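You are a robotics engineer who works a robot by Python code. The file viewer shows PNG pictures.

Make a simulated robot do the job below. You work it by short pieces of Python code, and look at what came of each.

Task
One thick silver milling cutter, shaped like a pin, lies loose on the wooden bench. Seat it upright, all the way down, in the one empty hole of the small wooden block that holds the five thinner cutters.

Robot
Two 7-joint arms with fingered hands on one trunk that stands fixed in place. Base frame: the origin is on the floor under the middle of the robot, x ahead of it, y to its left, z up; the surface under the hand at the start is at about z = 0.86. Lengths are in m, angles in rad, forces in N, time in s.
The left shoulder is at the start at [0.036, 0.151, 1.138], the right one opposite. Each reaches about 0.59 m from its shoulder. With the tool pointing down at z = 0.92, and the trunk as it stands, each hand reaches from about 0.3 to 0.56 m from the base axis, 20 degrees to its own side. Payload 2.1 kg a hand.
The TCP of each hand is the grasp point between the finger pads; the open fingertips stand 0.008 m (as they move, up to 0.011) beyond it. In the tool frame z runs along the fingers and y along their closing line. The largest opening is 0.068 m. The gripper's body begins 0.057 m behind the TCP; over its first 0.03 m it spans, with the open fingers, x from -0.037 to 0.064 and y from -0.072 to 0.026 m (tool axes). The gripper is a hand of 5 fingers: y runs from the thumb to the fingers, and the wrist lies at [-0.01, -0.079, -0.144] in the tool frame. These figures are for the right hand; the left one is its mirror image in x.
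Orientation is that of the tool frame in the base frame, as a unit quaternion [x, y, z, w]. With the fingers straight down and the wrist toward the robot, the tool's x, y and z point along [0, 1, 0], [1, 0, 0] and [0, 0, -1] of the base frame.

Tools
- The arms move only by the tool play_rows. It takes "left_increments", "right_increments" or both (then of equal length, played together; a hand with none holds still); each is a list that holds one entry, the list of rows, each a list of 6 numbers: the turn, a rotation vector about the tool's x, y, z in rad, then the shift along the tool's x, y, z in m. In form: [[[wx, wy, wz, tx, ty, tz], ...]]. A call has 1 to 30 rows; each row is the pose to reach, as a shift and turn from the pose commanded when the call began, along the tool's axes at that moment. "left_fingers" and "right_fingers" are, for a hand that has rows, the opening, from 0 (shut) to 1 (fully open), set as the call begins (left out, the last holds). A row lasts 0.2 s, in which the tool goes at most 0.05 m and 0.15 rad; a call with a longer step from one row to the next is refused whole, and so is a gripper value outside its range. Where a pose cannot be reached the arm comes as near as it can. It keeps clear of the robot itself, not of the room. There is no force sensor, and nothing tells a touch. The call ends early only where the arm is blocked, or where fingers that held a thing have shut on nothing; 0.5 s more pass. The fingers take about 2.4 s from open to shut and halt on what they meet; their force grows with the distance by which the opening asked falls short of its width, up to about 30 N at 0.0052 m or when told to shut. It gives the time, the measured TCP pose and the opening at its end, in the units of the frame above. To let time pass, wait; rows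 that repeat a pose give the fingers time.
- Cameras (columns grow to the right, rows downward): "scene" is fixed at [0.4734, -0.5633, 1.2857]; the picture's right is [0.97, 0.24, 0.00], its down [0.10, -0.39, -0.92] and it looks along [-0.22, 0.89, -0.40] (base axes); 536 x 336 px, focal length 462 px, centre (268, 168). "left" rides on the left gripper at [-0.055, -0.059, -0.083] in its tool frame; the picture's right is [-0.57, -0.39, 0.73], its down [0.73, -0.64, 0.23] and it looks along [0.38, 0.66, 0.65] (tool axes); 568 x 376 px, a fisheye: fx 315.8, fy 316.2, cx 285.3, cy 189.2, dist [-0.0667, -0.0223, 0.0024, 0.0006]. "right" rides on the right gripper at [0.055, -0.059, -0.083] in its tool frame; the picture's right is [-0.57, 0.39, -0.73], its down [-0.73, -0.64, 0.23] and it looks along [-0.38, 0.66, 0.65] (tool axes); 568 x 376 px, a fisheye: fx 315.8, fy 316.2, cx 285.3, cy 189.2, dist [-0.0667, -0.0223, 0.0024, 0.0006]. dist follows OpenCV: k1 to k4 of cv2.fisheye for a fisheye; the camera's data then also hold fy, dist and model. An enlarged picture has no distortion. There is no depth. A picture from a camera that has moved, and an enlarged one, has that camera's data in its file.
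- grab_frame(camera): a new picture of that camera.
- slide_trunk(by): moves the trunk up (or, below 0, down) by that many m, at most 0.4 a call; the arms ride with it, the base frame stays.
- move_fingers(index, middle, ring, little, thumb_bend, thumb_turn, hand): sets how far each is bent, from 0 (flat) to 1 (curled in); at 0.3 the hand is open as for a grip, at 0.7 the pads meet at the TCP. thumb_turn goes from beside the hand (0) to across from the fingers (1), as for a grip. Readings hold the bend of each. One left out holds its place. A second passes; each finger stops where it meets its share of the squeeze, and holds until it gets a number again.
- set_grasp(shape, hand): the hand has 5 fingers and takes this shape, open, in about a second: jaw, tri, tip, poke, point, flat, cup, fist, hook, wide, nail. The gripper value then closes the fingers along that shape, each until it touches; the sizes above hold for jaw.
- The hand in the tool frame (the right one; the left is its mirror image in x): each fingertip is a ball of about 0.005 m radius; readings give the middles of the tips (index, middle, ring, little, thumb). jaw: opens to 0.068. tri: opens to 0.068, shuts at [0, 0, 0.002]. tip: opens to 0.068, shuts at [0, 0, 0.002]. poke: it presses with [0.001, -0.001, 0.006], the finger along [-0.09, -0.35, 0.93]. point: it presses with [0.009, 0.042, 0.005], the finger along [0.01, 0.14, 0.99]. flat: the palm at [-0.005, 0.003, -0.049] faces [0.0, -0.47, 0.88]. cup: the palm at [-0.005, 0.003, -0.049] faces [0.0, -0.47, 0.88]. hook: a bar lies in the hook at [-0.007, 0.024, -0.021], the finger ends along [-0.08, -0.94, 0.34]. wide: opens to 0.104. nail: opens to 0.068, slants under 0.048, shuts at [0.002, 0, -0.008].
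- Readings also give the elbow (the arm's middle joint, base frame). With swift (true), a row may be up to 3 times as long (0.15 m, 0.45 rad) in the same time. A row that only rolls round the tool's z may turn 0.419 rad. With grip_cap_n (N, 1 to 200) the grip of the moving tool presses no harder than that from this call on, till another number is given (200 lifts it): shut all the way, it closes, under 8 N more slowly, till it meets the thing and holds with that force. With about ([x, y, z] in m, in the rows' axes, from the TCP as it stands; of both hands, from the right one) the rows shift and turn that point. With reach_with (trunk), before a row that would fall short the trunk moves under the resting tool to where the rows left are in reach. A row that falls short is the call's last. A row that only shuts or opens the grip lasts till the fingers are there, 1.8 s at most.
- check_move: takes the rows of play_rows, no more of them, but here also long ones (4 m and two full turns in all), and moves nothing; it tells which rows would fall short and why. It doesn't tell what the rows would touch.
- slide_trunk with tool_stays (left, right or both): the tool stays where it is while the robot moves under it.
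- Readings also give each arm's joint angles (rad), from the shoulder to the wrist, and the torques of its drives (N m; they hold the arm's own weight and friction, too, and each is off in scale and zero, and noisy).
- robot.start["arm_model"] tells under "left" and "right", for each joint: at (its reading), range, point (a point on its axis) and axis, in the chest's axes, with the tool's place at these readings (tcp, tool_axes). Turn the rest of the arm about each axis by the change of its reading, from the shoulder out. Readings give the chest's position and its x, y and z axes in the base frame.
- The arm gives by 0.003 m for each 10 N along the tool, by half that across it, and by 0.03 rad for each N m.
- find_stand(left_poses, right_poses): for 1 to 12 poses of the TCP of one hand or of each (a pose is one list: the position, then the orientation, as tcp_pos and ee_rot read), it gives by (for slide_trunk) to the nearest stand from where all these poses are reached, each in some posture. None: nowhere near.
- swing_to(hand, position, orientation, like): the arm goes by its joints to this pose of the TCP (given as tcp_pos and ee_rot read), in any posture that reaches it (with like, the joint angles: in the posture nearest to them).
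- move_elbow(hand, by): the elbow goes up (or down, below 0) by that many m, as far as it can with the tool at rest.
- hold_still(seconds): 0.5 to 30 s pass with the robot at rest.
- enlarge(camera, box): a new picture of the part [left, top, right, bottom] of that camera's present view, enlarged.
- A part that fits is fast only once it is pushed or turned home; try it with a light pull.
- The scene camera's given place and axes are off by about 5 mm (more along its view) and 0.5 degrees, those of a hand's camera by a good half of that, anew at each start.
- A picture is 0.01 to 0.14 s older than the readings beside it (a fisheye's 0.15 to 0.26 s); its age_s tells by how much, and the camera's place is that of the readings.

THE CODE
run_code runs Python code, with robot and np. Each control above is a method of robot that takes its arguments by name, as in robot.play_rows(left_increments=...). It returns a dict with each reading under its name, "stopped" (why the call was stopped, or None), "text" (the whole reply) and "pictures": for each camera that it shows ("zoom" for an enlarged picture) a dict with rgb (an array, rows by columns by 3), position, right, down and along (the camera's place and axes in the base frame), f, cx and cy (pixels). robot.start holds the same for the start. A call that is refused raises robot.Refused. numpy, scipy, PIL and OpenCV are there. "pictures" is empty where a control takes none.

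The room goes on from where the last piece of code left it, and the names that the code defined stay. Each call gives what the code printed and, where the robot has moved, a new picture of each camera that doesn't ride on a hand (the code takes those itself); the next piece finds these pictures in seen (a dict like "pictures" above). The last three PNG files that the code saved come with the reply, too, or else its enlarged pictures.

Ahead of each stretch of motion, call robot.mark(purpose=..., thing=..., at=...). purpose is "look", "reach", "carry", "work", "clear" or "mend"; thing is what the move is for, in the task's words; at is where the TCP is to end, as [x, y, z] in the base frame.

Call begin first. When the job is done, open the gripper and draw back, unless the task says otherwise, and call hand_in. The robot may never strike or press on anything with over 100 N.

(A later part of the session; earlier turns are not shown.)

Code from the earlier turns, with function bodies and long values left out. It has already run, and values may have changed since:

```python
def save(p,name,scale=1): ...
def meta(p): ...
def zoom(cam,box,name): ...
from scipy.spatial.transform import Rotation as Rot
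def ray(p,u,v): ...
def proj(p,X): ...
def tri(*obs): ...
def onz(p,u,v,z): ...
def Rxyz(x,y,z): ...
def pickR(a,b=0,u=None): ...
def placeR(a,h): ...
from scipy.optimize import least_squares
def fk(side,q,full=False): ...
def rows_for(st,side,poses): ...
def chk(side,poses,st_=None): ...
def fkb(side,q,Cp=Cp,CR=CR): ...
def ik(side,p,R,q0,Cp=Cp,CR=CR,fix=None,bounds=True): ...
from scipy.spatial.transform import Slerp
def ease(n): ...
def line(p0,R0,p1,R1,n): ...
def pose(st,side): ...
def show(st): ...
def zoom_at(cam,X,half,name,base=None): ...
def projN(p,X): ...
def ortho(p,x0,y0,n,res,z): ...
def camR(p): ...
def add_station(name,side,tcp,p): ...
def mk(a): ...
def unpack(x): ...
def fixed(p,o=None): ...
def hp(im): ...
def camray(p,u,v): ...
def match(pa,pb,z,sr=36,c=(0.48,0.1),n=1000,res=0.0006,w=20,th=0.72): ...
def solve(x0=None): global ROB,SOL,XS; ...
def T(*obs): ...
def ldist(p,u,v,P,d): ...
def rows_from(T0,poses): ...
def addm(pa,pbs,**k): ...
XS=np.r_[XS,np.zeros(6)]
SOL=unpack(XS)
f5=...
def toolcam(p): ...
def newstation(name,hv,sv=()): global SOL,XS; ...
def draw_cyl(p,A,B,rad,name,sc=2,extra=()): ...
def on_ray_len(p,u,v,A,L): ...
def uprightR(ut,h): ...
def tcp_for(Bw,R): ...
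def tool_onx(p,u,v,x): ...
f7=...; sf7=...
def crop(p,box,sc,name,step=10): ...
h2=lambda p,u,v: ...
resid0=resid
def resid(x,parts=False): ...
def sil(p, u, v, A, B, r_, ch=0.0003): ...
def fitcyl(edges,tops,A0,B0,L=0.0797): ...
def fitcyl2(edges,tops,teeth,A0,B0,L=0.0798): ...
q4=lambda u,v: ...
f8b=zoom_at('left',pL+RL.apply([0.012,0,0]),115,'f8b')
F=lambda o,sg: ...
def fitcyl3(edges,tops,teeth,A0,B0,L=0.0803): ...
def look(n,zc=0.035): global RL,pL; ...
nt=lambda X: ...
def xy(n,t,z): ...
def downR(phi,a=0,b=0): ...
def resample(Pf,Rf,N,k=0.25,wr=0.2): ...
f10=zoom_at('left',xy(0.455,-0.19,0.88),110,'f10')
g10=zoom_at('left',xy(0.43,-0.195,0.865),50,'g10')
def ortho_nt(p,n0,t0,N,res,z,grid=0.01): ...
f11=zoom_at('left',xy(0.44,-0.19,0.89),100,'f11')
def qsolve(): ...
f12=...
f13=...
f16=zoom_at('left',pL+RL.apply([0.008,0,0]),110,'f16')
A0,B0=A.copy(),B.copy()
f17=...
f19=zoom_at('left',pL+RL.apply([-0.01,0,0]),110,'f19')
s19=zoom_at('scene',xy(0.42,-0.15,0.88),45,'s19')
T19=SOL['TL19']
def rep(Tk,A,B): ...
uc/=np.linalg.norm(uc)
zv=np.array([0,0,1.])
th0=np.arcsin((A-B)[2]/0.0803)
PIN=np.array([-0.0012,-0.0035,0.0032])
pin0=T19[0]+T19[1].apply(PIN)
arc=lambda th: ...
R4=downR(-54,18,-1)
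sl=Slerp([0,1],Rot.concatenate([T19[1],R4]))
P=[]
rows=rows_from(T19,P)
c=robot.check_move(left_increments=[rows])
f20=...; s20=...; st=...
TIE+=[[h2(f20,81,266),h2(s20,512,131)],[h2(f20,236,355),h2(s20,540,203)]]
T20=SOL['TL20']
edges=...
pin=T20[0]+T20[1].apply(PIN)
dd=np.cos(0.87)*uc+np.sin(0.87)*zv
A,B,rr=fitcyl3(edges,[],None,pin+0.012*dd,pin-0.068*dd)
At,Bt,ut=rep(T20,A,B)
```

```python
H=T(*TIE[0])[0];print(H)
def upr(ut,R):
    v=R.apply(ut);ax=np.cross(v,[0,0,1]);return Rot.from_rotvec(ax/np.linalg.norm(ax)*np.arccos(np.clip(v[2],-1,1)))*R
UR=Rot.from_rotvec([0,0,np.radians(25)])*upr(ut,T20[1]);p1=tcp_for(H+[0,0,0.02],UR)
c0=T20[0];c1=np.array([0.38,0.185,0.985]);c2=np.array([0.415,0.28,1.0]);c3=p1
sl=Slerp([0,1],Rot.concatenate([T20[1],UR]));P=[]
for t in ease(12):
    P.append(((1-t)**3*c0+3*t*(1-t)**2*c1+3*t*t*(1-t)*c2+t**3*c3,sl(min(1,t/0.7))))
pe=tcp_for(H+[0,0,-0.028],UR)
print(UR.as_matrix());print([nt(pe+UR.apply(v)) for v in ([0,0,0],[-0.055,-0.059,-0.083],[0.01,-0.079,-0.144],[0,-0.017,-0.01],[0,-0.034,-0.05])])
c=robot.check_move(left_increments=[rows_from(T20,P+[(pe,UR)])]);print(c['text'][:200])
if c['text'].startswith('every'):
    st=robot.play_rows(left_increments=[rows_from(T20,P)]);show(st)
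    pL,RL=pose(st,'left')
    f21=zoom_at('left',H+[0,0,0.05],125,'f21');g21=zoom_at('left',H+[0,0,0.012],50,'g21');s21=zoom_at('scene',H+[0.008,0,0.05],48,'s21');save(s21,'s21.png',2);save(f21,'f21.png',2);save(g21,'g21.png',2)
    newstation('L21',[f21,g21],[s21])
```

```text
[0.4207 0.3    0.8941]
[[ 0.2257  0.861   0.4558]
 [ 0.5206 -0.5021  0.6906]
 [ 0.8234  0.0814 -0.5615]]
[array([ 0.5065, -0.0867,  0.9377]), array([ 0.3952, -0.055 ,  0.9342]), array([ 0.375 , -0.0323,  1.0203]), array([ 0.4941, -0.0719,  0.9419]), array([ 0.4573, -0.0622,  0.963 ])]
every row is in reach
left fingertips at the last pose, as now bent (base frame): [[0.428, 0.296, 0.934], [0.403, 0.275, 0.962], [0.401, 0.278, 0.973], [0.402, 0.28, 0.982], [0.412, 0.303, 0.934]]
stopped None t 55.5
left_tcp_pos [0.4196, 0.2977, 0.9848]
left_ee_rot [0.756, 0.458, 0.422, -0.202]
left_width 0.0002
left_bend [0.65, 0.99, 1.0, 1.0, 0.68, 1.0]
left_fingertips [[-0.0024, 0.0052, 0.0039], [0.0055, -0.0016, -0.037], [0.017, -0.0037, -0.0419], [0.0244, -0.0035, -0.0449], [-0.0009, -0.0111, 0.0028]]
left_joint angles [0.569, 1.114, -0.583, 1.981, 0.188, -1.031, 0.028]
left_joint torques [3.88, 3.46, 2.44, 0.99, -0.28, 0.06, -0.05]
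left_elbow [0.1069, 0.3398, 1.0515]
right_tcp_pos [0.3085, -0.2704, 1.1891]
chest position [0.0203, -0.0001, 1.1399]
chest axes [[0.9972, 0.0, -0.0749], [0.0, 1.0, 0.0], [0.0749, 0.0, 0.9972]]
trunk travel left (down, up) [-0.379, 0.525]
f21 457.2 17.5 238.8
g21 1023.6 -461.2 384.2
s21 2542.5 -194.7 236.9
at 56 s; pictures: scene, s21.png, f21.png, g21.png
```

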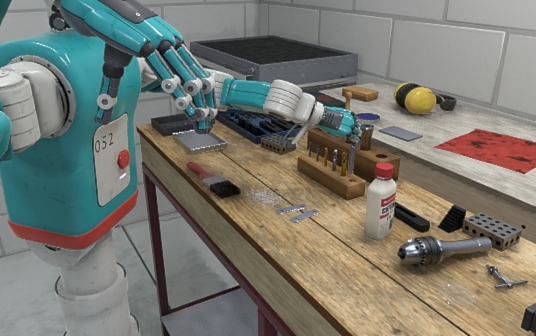

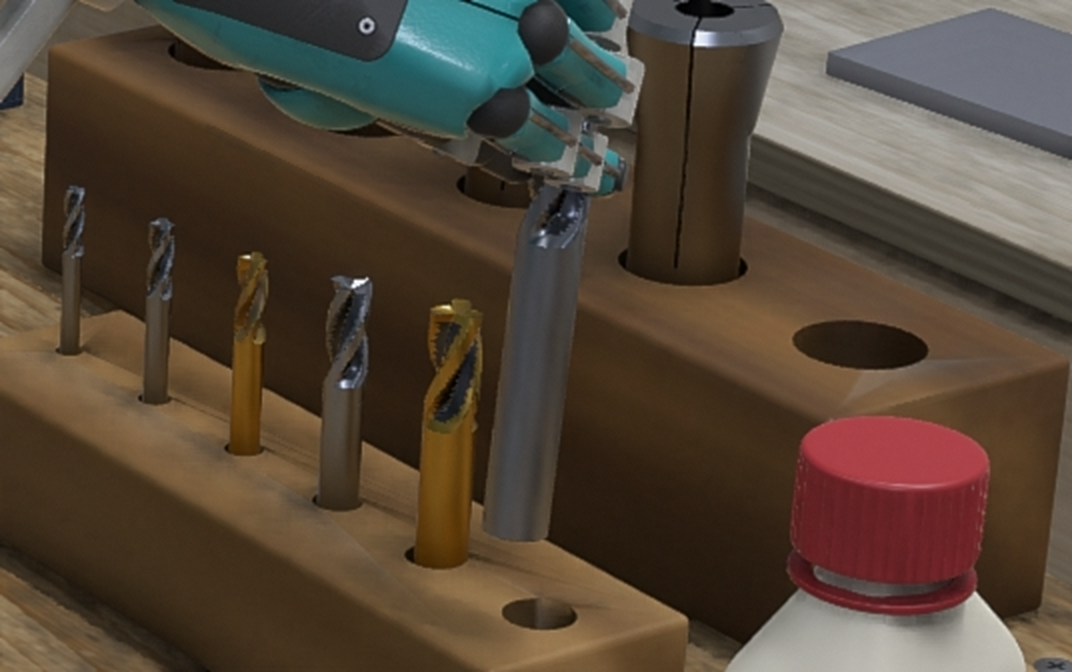

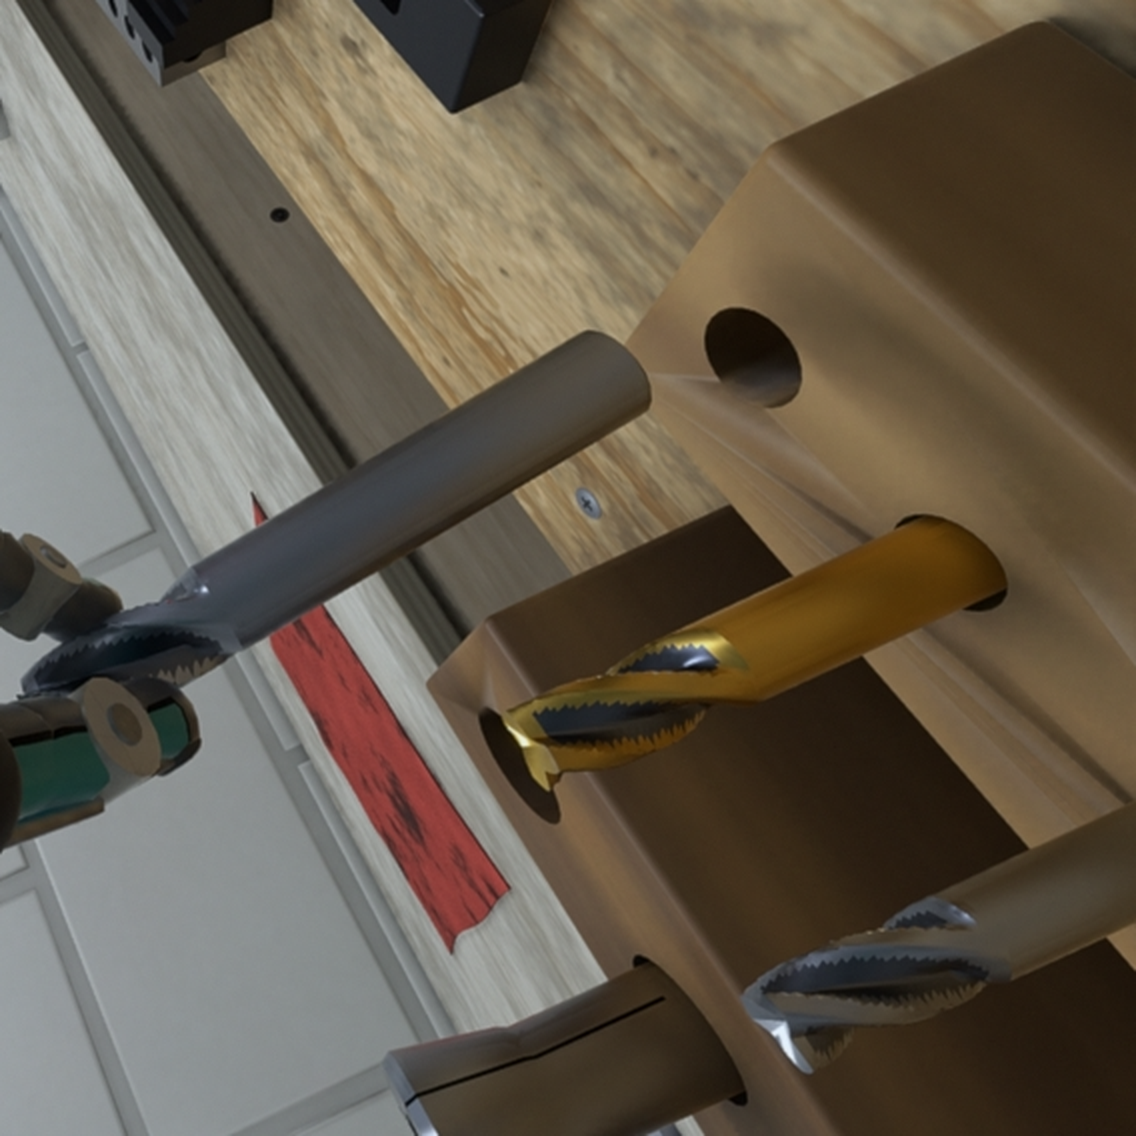

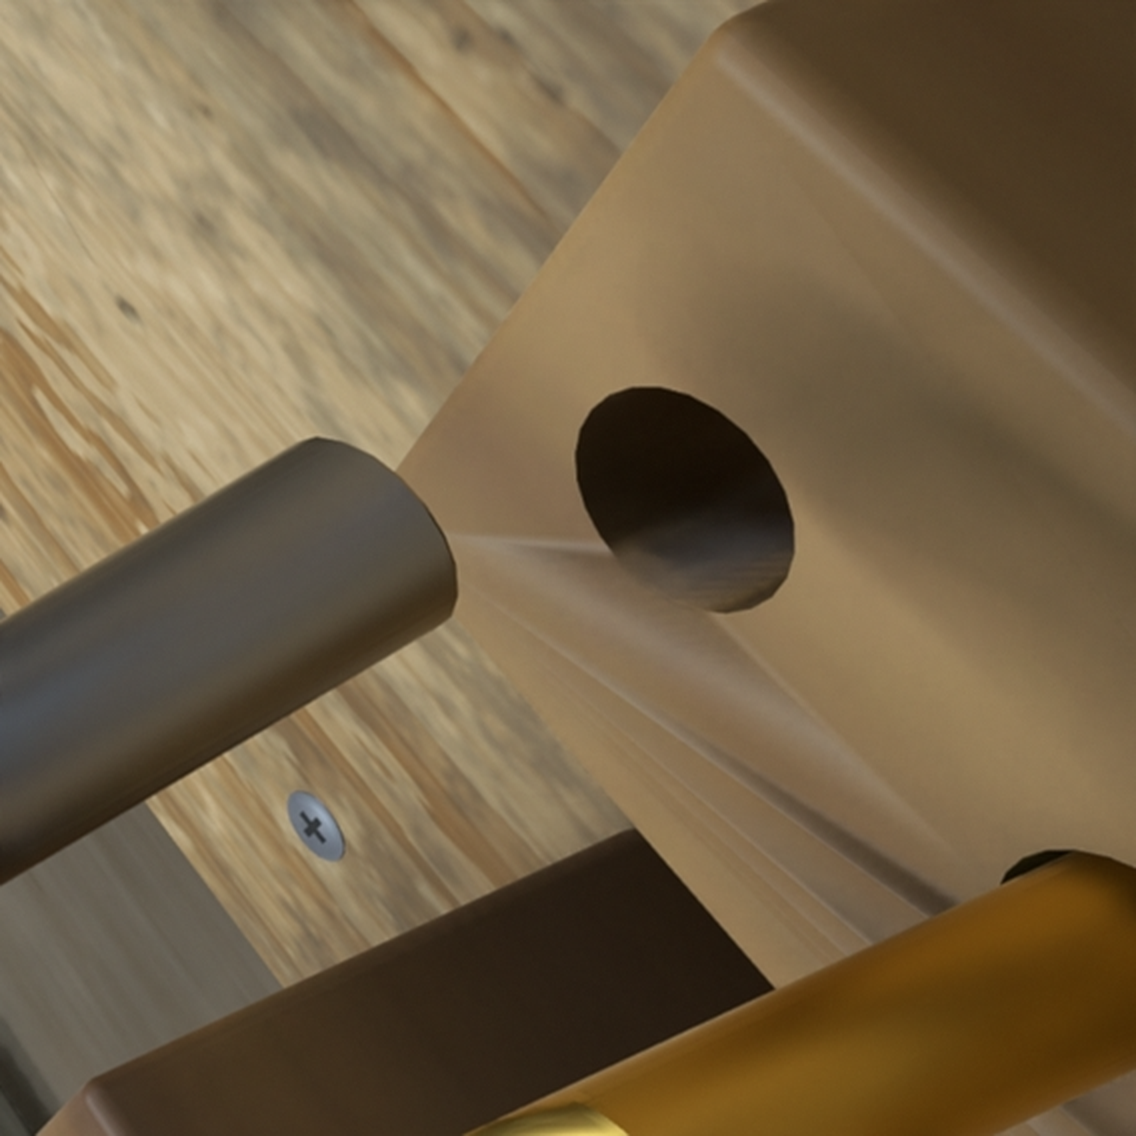

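```python
for pa in (f21,g21): addm(pa,[f7,f8b,f10,g10],sr=24,c=(0.49,0.29),n=700,res=0.0003,w=24)
rim=[h2(g21,u,v) for u,v in [(575,460),(590,410),(640,386),(700,398),(760,455),(794,530),(780,590),(730,613),(690,607),(610,553),(585,510)]]
def rimc(rim,z):
    X=np.array([onz(fixed(p),u,v,z) for p,u,v in rim])[:,:2];o=least_squares(lambda c:(np.linalg.norm(X-c[:2],axis=1)-c[2])*1e3,np.r_[X.mean(0),0.0068]);return np.r_[o.x[:2],z],o.x[2]
hc,hr=rimc(rim,H[2]);uvh=proj(fixed(g21),hc);print(hr,uvh*2)
TIE+=[[(g21,*uvh),h2(s21,539,613.5)],[h2(g21,316,826),h2(f7,829,807),h2(g10,30,30),(sf7,497,315)],[h2(f21,280,215),h2(f10,588,448)]]
qsolve();T21=SOL['TL21']
for t in TIE[-3:]: print(T(*t))
H=T(*TIE[-3])[0];print(rimc(rim,H[2]),T(*TIE[0]))
edges=[F(h2(s21,u,v),0.0002) for u,v in [(484,525),(497,400),(516,245),(548,532),(564,400),(584,235),(500,538),(520,541)]]+[F(h2(g21,u,v),0.00012) for u,v in [(0,622),(150,534),(305,442),(0,884),(200,767),(445,622),(370,455),(420,500),(456,575)]]+[F(h2(f21,u,v),0.0002) for u,v in [(190,568),(240,652)]]
A,B,rr=fitcyl3(edges,[],None,T21[0]+T21[1].apply(At),T21[0]+T21[1].apply(Bt))
At,Bt,ut=rep(T21,A,B);print('off',B-H,'tilt',np.degrees((A-B)/0.0803)[:2],rr)
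hx=[(H,H-[0,0,0.0001],0.0069,(0,255,0))]
draw_cyl(fixed(f21),A,B,rr,'d1.png',2,hx);draw_cyl(fixed(s21),A,B,rr,'d2.png',2,hx)
```

```text
4 26 93 82 4 16 29 23 0.006934038055850801 [677.7022 500.2153]
z 0.8604552317532465 last [-0.0038 -0.001   0.0039 -0.001   0.0145 -0.0372]
(array([0.421 , 0.303 , 0.8936]), [0.0009, 0.0009])
(array([0.5154, 0.3723, 0.8614]), [0.0008, 0.0007, 0.0005, 0.0004])
(array([0.6658, 0.2919, 0.8537]), [0.0023, 0.0023])
(array([0.4222, 0.3037, 0.8936]), np.float64(0.007216096516387901)) (array([0.4208, 0.2998, 0.894 ]), [0.0002, 0.0002, 0.0003])
[10.   1.7 -1.7  7.2 -3.1 -0.2 14.7 14.2  0.8  0.2  0.   0.   0.5  0.5 -1.7 -2.1 -1.9 -0.5 -0.1  0.   0.2]
A [0.418  0.3034 0.9954] B [0.4167 0.2944 0.9157] tool [ 0.0095 -0.0012  0.0017] [-0.0608 -0.003   0.0405] [ 0.8752  0.0231 -0.4832]
 from tip 0.0114 [-0.002   0.0066 -0.0033] 0.0077
 from tip 0.0099 [-0.0018 -0.0097 -0.0036] 0.0105
off [-0.0043 -0.0085  0.022 ] tilt [0.9221 6.3976] 0.006012433190265666
at 56 s; pictures: d1.png, d2.png
```

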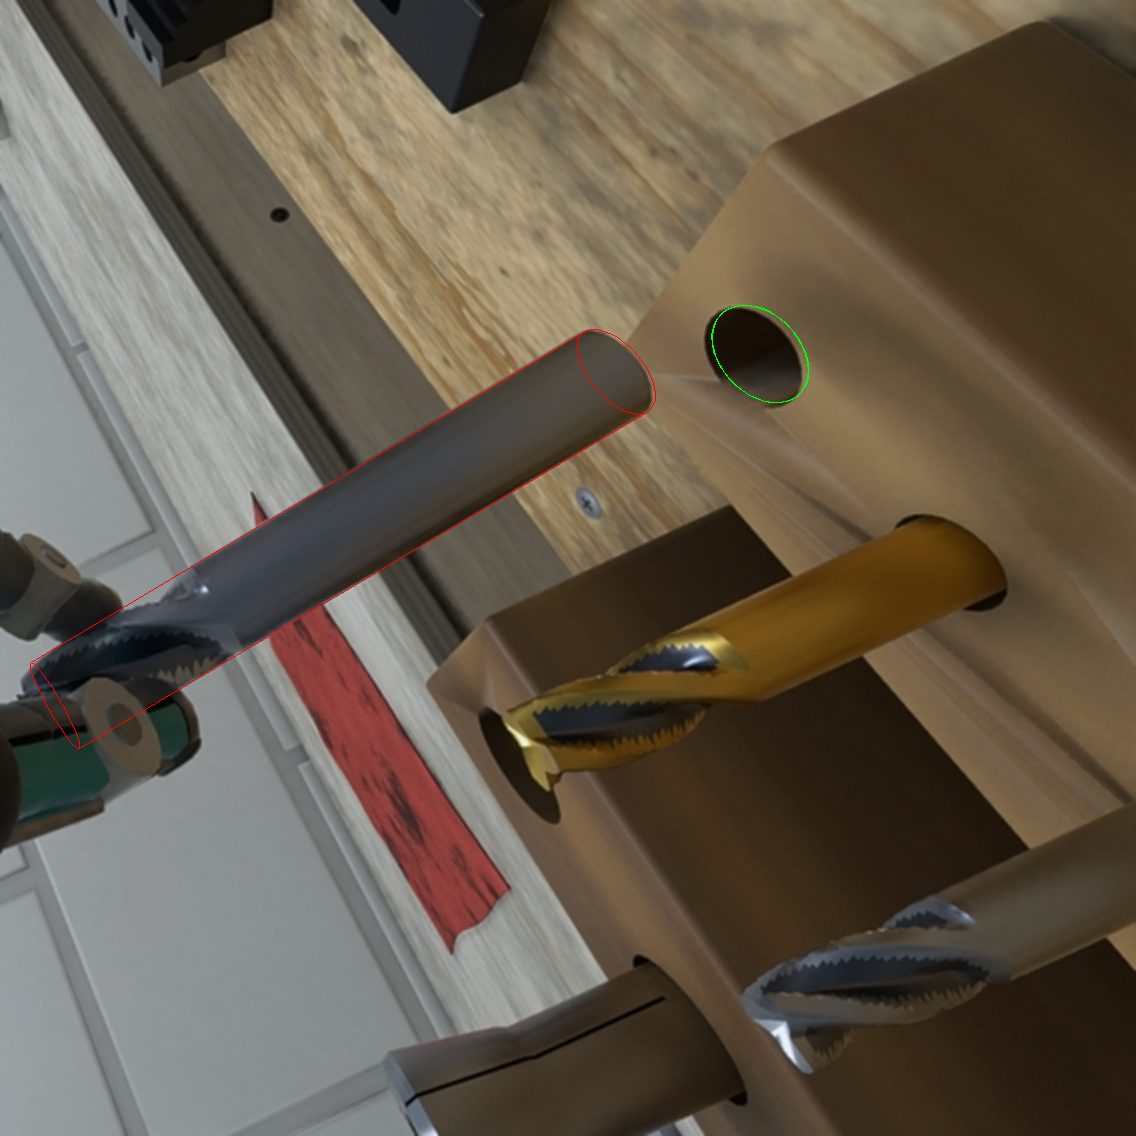

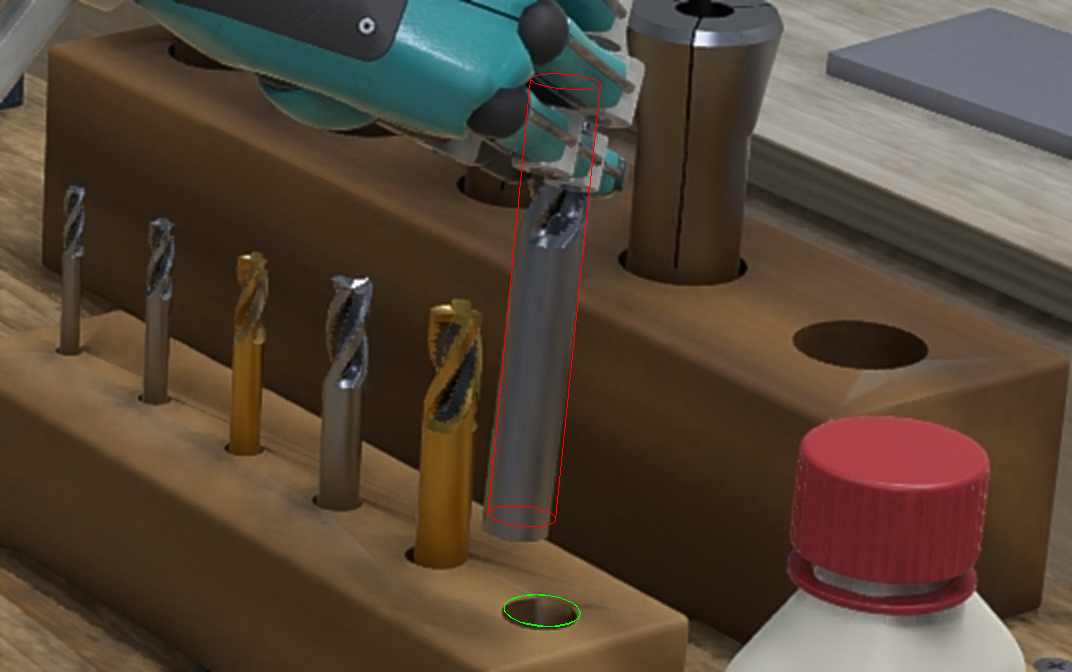

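```python
TIE[-1]=[h2(f21,280,215),h2(f10,623,381)];XS[-6:]=0
qsolve();T21=SOL['TL21']
for t in TIE[-3:]: print(T(*t))
H=T(*TIE[-3])[0];print(rimc(rim,H[2]),T(*TIE[0]))
edges=[F(h2(s21,u,v),0.0002) for u,v in [(484,525),(497,400),(516,245),(548,532),(564,400),(584,235),(500,538),(520,541)]]+[F(h2(g21,u,v),0.00012) for u,v in [(0,622),(150,534),(305,442),(0,884),(200,767),(445,622),(370,455),(420,500),(456,575)]]+[F(h2(f21,u,v),0.0002) for u,v in [(190,568),(240,652)]]
A,B,rr=fitcyl3(edges,[],None,T21[0]+T21[1].apply(At),T21[0]+T21[1].apply(Bt))
At,Bt,ut=rep(T21,A,B);print('off',B-H,'tilt',np.degrees((A-B)/0.0803)[:2],rr)
hx=[(H,H-[0,0,0.0001],0.0069,(0,255,0))]
draw_cyl(fixed(f21),A,B,rr,'d1.png',2,hx);draw_cyl(fixed(s21),A,B,rr,'d2.png',2,hx)
```

```text
z 0.8605801022961034 last [-0.001  -0.0016  0.0001  0.0003 -0.0014  0.0008]
(array([0.4205, 0.3   , 0.8944]), [0.0, 0.0])
(array([0.5158, 0.3741, 0.8605]), [0.0002, 0.0001, 0.0003, 0.0003])
(array([0.7542, 0.3191, 0.825 ]), [0.0001, 0.0001])
(array([0.4205, 0.3   , 0.8944]), np.float64(0.006924681856507749)) (array([0.4205, 0.3001, 0.8942]), [0.0001, 0.0001, 0.0002])
[ 0.2  0.7 -0.4 -0.1 -0.4  0.   3.8  3.7  0.4 -0.4 -0.6 -0.3 -0.  -0.3 -0.3 -0.3 -0.9 -0.4  0.1 -0.  -2.4]
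A [0.4184 0.3017 0.9945] B [0.4158 0.2912 0.9149] tool [ 0.0107 -0.0022 -0.0016] [-0.0608 -0.0057  0.0346] [ 0.8913  0.0433 -0.4514]
 from tip 0.0139 [-0.0008  0.008  -0.0008] 0.0081
 from tip 0.0127 [-0.0003 -0.0083 -0.0013] 0.0084
off [-0.0047 -0.0088  0.0205] tilt [1.8053 7.4998] 0.005831364404316392
at 56 s; pictures: d1.png, d2.png
```

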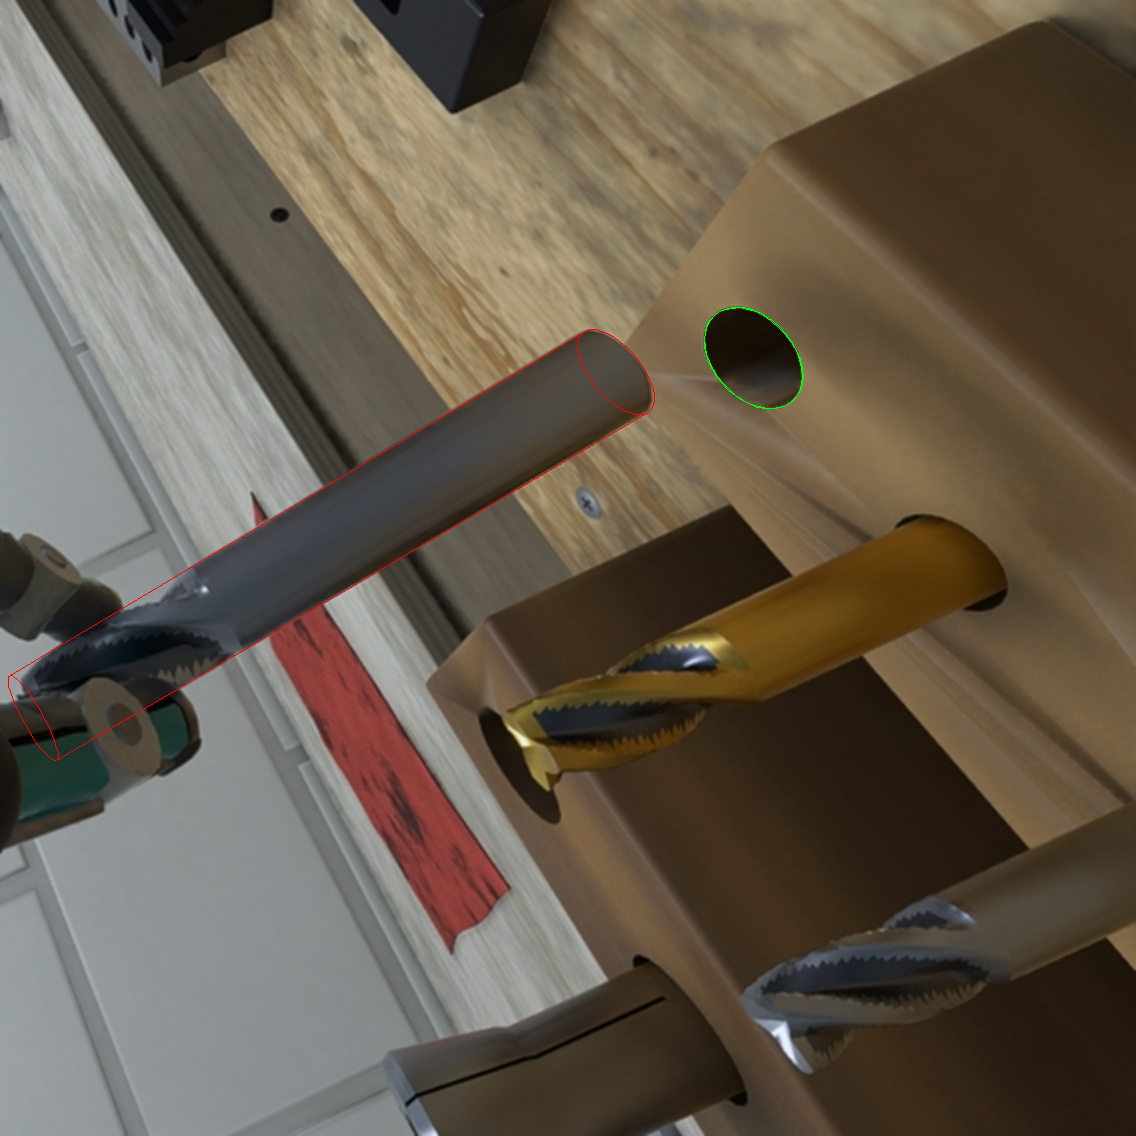

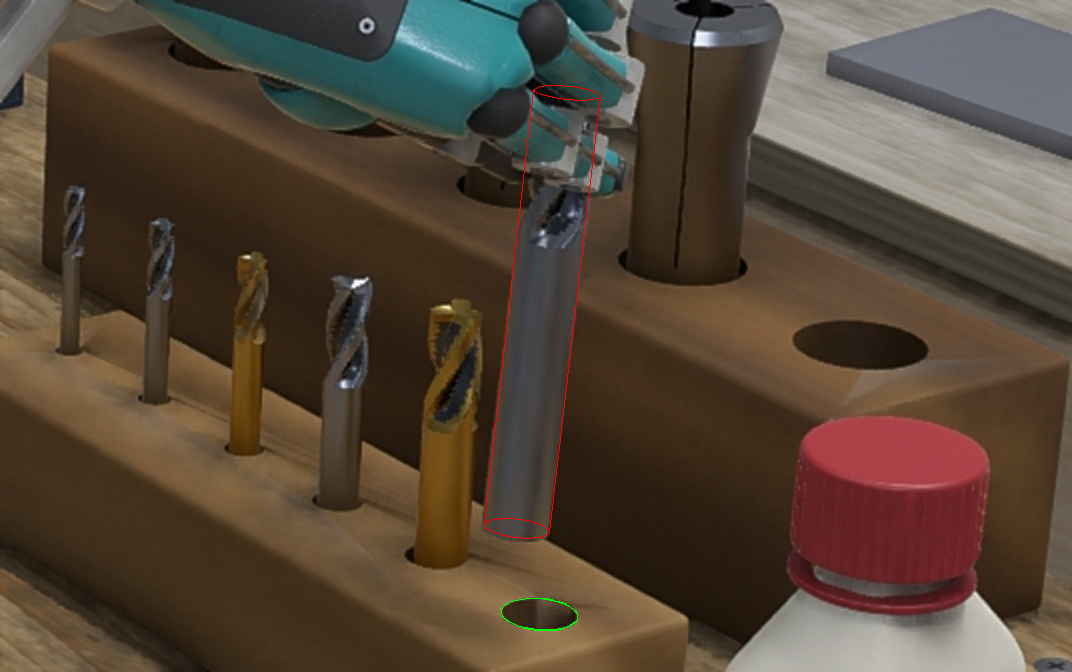

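```python
PIN=np.array([-0.0014,-0.0028,0.0035])
v=(A-B)/np.linalg.norm(A-B);ax=np.cross(v,zv);ang=np.arcsin(np.linalg.norm(ax));ax/=np.linalg.norm(ax)
sb=Rot.from_rotvec(T21[1].inv().apply(-ax*ang*0.15))   # expected spring-back in the pads
At2,Bt2=PIN+sb.apply(At-PIN),PIN+sb.apply(Bt-PIN)
UR=Rot.from_rotvec(ax*ang*1.15)*T21[1];p1=H+[0,0,0.004]-UR.apply(Bt2)
P=line(*T21,p1,UR,5)
c=robot.check_move(left_increments=[rows_from(T21,P+[(p1-[0,0,0.034],UR)])]);print(c['text'][:60],nt(p1-[0,0,0.034]+UR.apply([-0.055,-0.059,-0.083])))
if c['text'].startswith('every'):
    st=robot.play_rows(left_increments=[rows_from(T21,P)]);show(st)
    pL,RL=pose(st,'left')
    f22=zoom_at('left',H+[0,0,0.04],125,'f22');g22=zoom_at('left',H+[0,0,0.004],45,'g22');s22=zoom_at('scene',H+[0.008,0,0.035],45,'s22');save(s22,'s22.png',2);save(f22,'f22.png',2);save(g22,'g22.png',2)
    newstation('L22',[f22,g22],[s22])
```

```text
every row is in reach
left fingertips at the last pose, as n [ 0.3967 -0.0568  0.9188]
stopped None t 57.0
left_tcp_pos [0.4223, 0.2958, 0.968]
left_ee_rot [0.729, 0.428, 0.47, -0.252]
left_width 0.0001
left_bend [0.65, 1.0, 1.0, 1.0, 0.69, 0.99]
left_fingertips [[-0.0046, 0.0056, 0.0038], [0.005, -0.001, -0.0374], [0.017, -0.0037, -0.0419], [0.0244, -0.0035, -0.0449], [-0.0031, -0.0109, 0.0033]]
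left_joint angles [0.527, 1.04, -0.639, 1.941, -0.056, -1.028, 0.026]
left_joint torques [3.61, 2.93, 2.26, 0.76, -0.29, 0.14, -0.03]
left_elbow [0.1087, 0.3319, 1.0372]
right_tcp_pos [0.3086, -0.2705, 1.1891]
chest position [0.0204, -0.0002, 1.1399]
chest axes [[0.9972, 0.0, -0.075], [0.0, 1.0, 0.0001], [0.075, -0.0001, 0.9972]]
trunk travel left (down, up) [-0.379, 0.525]
f22 467.6 28.0 227.9
g22 1170.7 -526.9 439.1
s22 2720.9 -227.2 200.4
at 57 s; pictures: scene, s22.png, f22.png, g22.png
```

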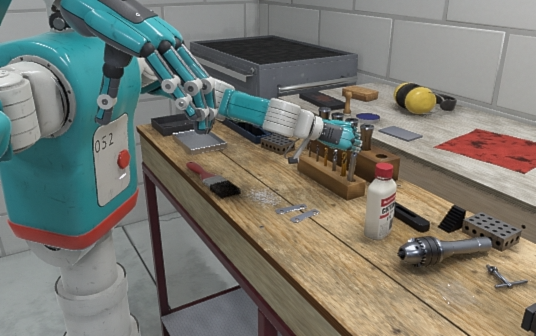

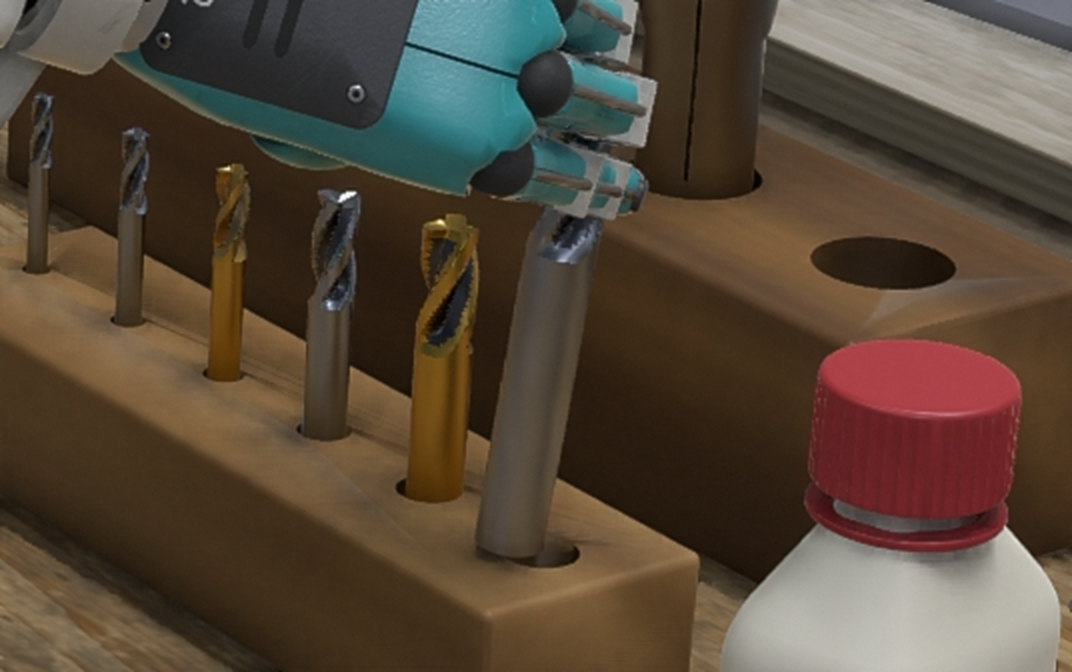

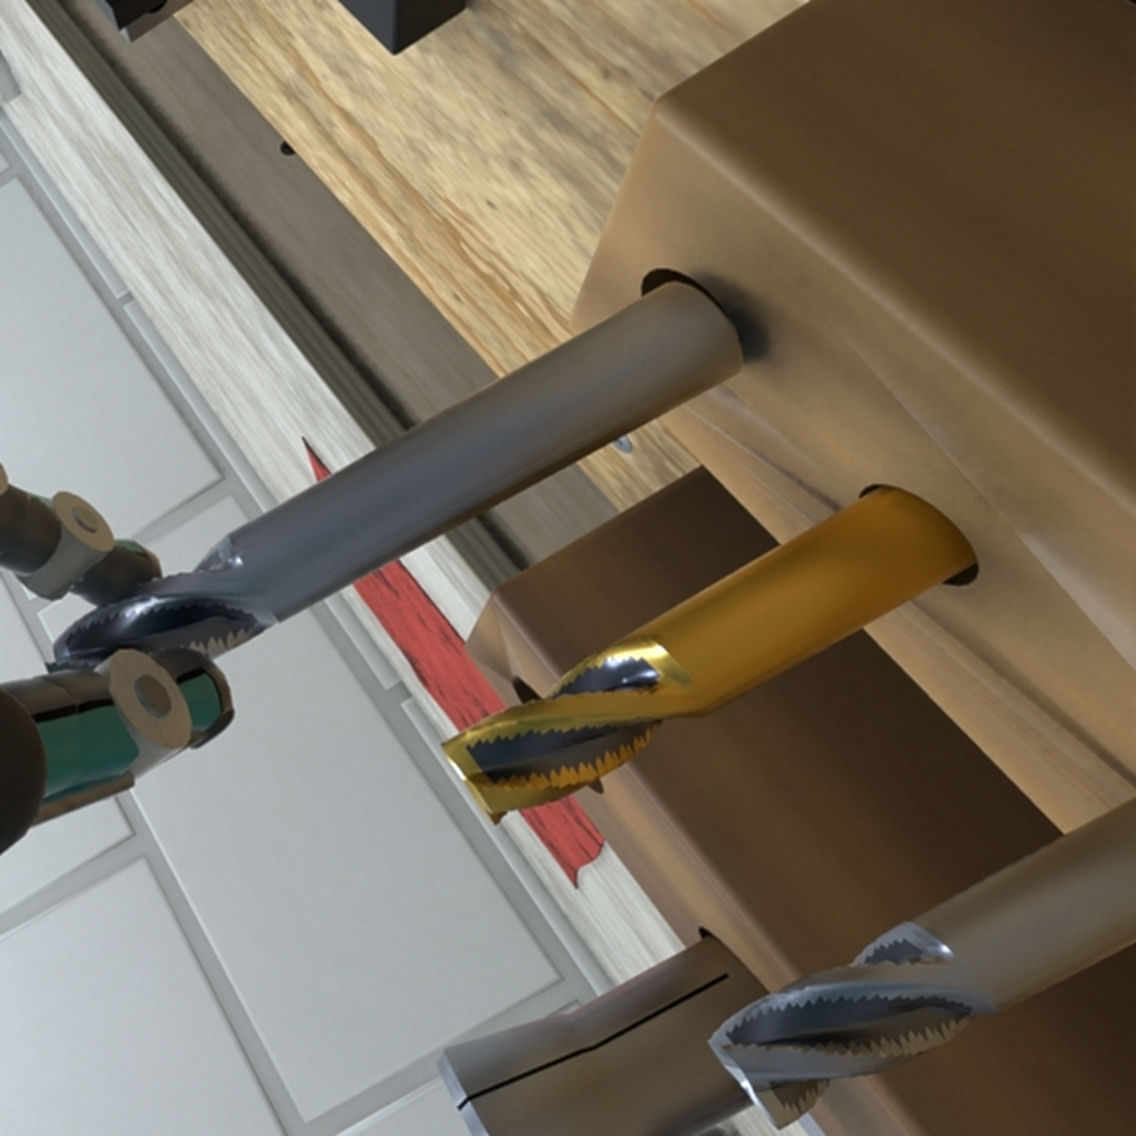

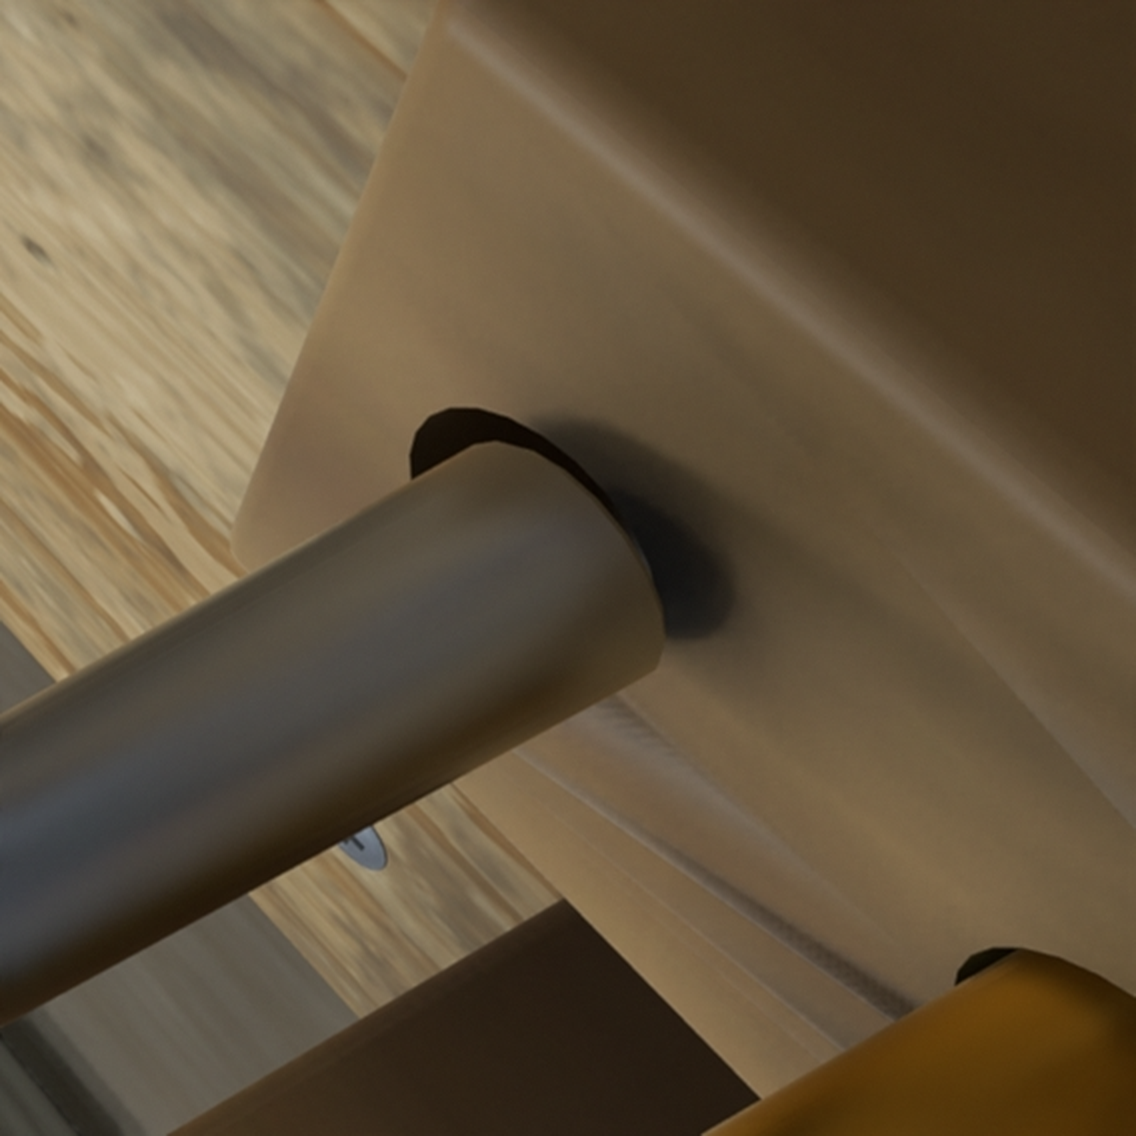

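```python
for pa in (f22,g22): addm(pa,[f21,g21,f10,g10],sr=24,c=(0.51,0.28),n=700,res=0.0003,w=24)
TIE+=[[h2(f22,287,149),h2(f21,280,215),h2(f10,623,381)],[h2(g22,565,899),h2(g21,635,829),h2(f7,619,786)]]
RIM=[h2(g22,u,v) for u,v in [(410,465),(420,427),(445,409),(480,409),(520,425),(560,450),(600,488)]]
resid1=resid
def resid(x,parts=False):
    if parts: return resid0(x,True)
    o=unpack(x);Hh=tri(*[(fixed(p,o),u,v) for p,u,v in HT])[0]
    return np.r_[resid1(x),[(np.linalg.norm(onz(fixed(p,o),u,v,Hh[2])-Hh)-0.00692)/0.00015 for p,u,v in RIM]]
HT=TIE[-5];TIE.pop(-2)
qsolve();T22=SOL['TL22'];H=T(*HT)[0];print(H,T(*TIE[-1]),[round(np.linalg.norm(onz(fixed(p),u,v,H[2])-H),4) for p,u,v in RIM])
def fitc(edges,A0,B0,L=0.0795):
    x0=np.r_[A0,B0,0.00585]
    def f(y):
        x=x0+(y-10)*1e-3;A,B,r_=x[:3],x[3:6],x[6]
        return np.r_[[sil(p,u,v,A,B,r_)/sg for p,u,v,sg in edges],(np.linalg.norm(A-B)-L)/0.0004,(r_-0.00585)/0.0001]
    o=least_squares(f,np.full(7,10.),diff_step=1e-3);print(np.round(o.fun,1));x=x0+(o.x-10)*1e-3
    return x[:3],x[3:6],x[6]
edges=[F(h2(s22,u,v),0.0002) for u,v in [(475,542),(499,400),(523,260),(543,550),(570,400),(595,260),(492,554),(515,558)]]+[F(h2(g22,u,v),0.00012) for u,v in [(0,715),(240,579),(470,447),(0,1025),(340,841),(655,670),(530,450),(590,492),(640,555),(664,620)]]+[F(h2(f22,u,v),0.0002) for u,v in [(230,535),(278,622)]]
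A,B,rr=fitc(edges,T22[0]+T22[1].apply(At),T22[0]+T22[1].apply(Bt))
At,Bt,ut=rep(T22,A,B);print('off',B-H,'tilt',np.degrees((A-B)/0.0795)[:2],rr)
print('tcp err',T22[0]-p1,(T22[1]*UR.inv()).as_rotvec())
hx=[(H,H-[0,0,0.0001],0.0069,(0,255,0))]
draw_cyl(fixed(f22),A,B,rr,'d1.png',2,hx);draw_cyl(fixed(s22),A,B,rr,'d2.png',2,hx)
```

```text
99 23 108 94 6 7 12 13 z 0.8609004786038065 last [ 0.0004 -0.0003  0.0004 -0.0087  0.004  -0.0018]
[0.4204 0.2994 0.8947] (array([0.4643, 0.3508, 0.8706]), [0.0034, 0.0038, 0.0016]) [np.float64(0.0067), np.float64(0.0069), np.float64(0.0071), np.float64(0.0071), np.float64(0.0071), np.float64(0.0072), np.float64(0.0072)]
[ 2.  -0.3  0.   0.6 -0.1 -0.3  2.4  1.5  0.3 -0.   0.2 -0.2  0.3  0.8 -1.1 -0.9 -0.7 -0.8 -1.3 -0.9  0.  -0.1]
A [0.4225 0.2985 0.9756] B [0.4153 0.2978 0.8965] tool [ 0.0076 -0.0014 -0.0009] [-0.0651 -0.0101  0.0299] [ 0.9152  0.109  -0.3881]
 from tip 0.0123 [-0.001   0.0084 -0.    ] 0.0084
 from tip 0.0125 [ 0.0007 -0.0081 -0.0006] 0.0082
off [-0.005  -0.0016  0.0017] tilt [5.1794 0.5119] 0.005843788831714249
tcp err [ 0.0016 -0.0002 -0.0001] [-0.004   0.0042 -0.0002]
at 57 s; pictures: d1.png, d2.png
```

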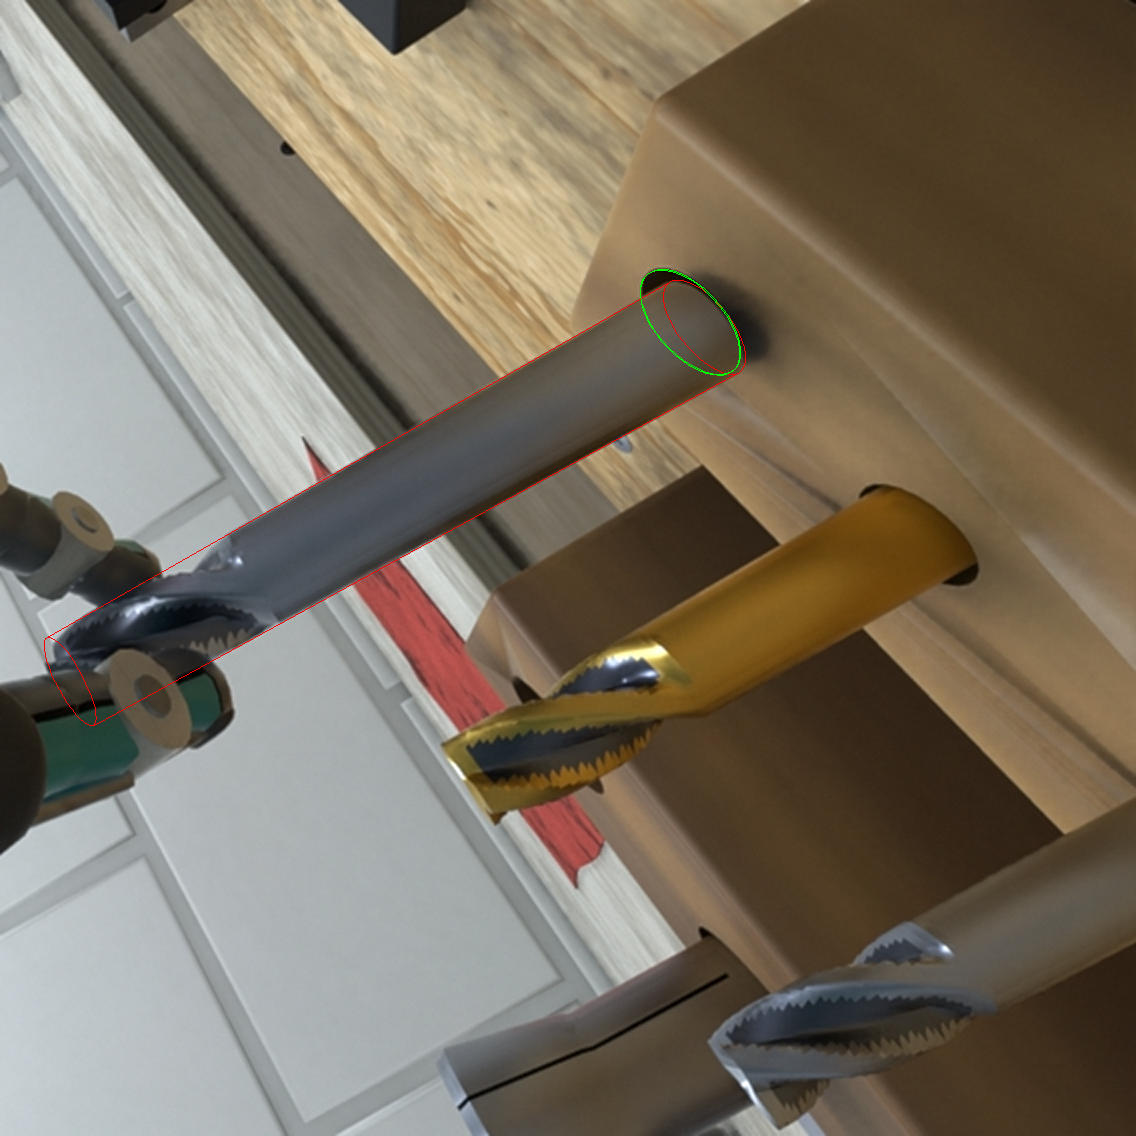

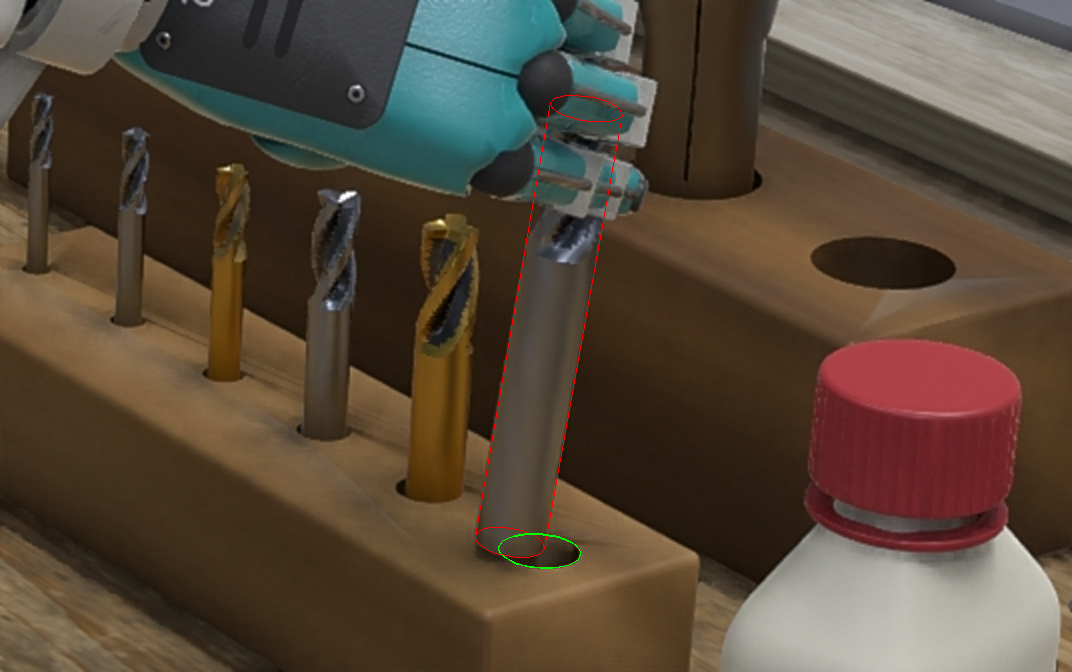

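```python
TIE.pop(-1);TIE+=[[h2(f22,289,148),h2(f21,280,215),h2(f10,623,381)]]
qsolve();T22=SOL['TL22'];H=T(*HT)[0];print(H,T(*TIE[-1]),[round(np.linalg.norm(onz(fixed(p),u,v,H[2])-H),4) for p,u,v in RIM])
edges=[F(h2(s22,u,v),0.0002) for u,v in [(475,542),(499,400),(523,260),(543,550),(570,400),(595,260),(492,554),(515,558)]]+[F(h2(g22,u,v),0.00012) for u,v in [(0,715),(240,579),(470,447),(0,1025),(340,841),(655,670),(530,450),(590,492),(640,555),(664,620)]]+[F(h2(f22,u,v),0.0002) for u,v in [(230,535),(278,622)]]
A,B,rr=fitc(edges,T22[0]+T22[1].apply(At),T22[0]+T22[1].apply(Bt))
At,Bt,ut=rep(T22,A,B);print('off',B-H,'tilt',np.degrees((A-B)/0.0795)[:2],rr)
print('tcp err',T22[0]-p1,(T22[1]*UR.inv()).as_rotvec())
g22b=zoom_at('left',H+[0,0,0.004],45,'g22b');g22b['st']='L22';s22b=zoom_at('scene',H+[0.008,0,0.035],45,'s22b');s22b['st']='S'
draw_cyl(fixed(g22b),A,B,rr,'g22b.png',1);draw_cyl(fixed(s22b),A,B,rr,'s22b.png',2)
```

```text
z 0.860591634594758 last [-0.0004 -0.0005  0.0012 -0.0078  0.0051 -0.0015]
[0.4205 0.3    0.8944] (array([0.7527, 0.3188, 0.8261]), [0.0004, 0.0004, 0.0002]) [np.float64(0.0069), np.float64(0.0069), np.float64(0.007), np.float64(0.007), np.float64(0.0069), np.float64(0.0069), np.float64(0.0069)]
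[ 2.2 -0.5 -0.2  0.6 -0.4 -0.5  2.8  1.9  0.5  0.1  0.3 -0.   0.5  1.1 -1.3 -1.2 -0.9 -1.  -1.2 -0.8  0.   0.6]
A [0.4227 0.2991 0.9754] B [0.4155 0.2985 0.8963] tool [ 0.0073 -0.001   0.0005] [-0.0654 -0.0097  0.0315] [ 0.9145  0.1086 -0.3897]
 from tip 0.0114 [-0.0014  0.0079 -0.0011] 0.0081
 from tip 0.0117 [ 0.0003 -0.0086 -0.0017] 0.0088
off [-0.005  -0.0015  0.0018] tilt [5.1671 0.3959] 0.005906879998125588
tcp err [ 0.0009 -0.0004  0.0007] [-0.0032  0.0052  0.0001]
g22b 1170.7 -526.9 439.1
s22b 2720.9 -227.2 200.4
at 57 s; pictures: g22b.png, s22b.png
```

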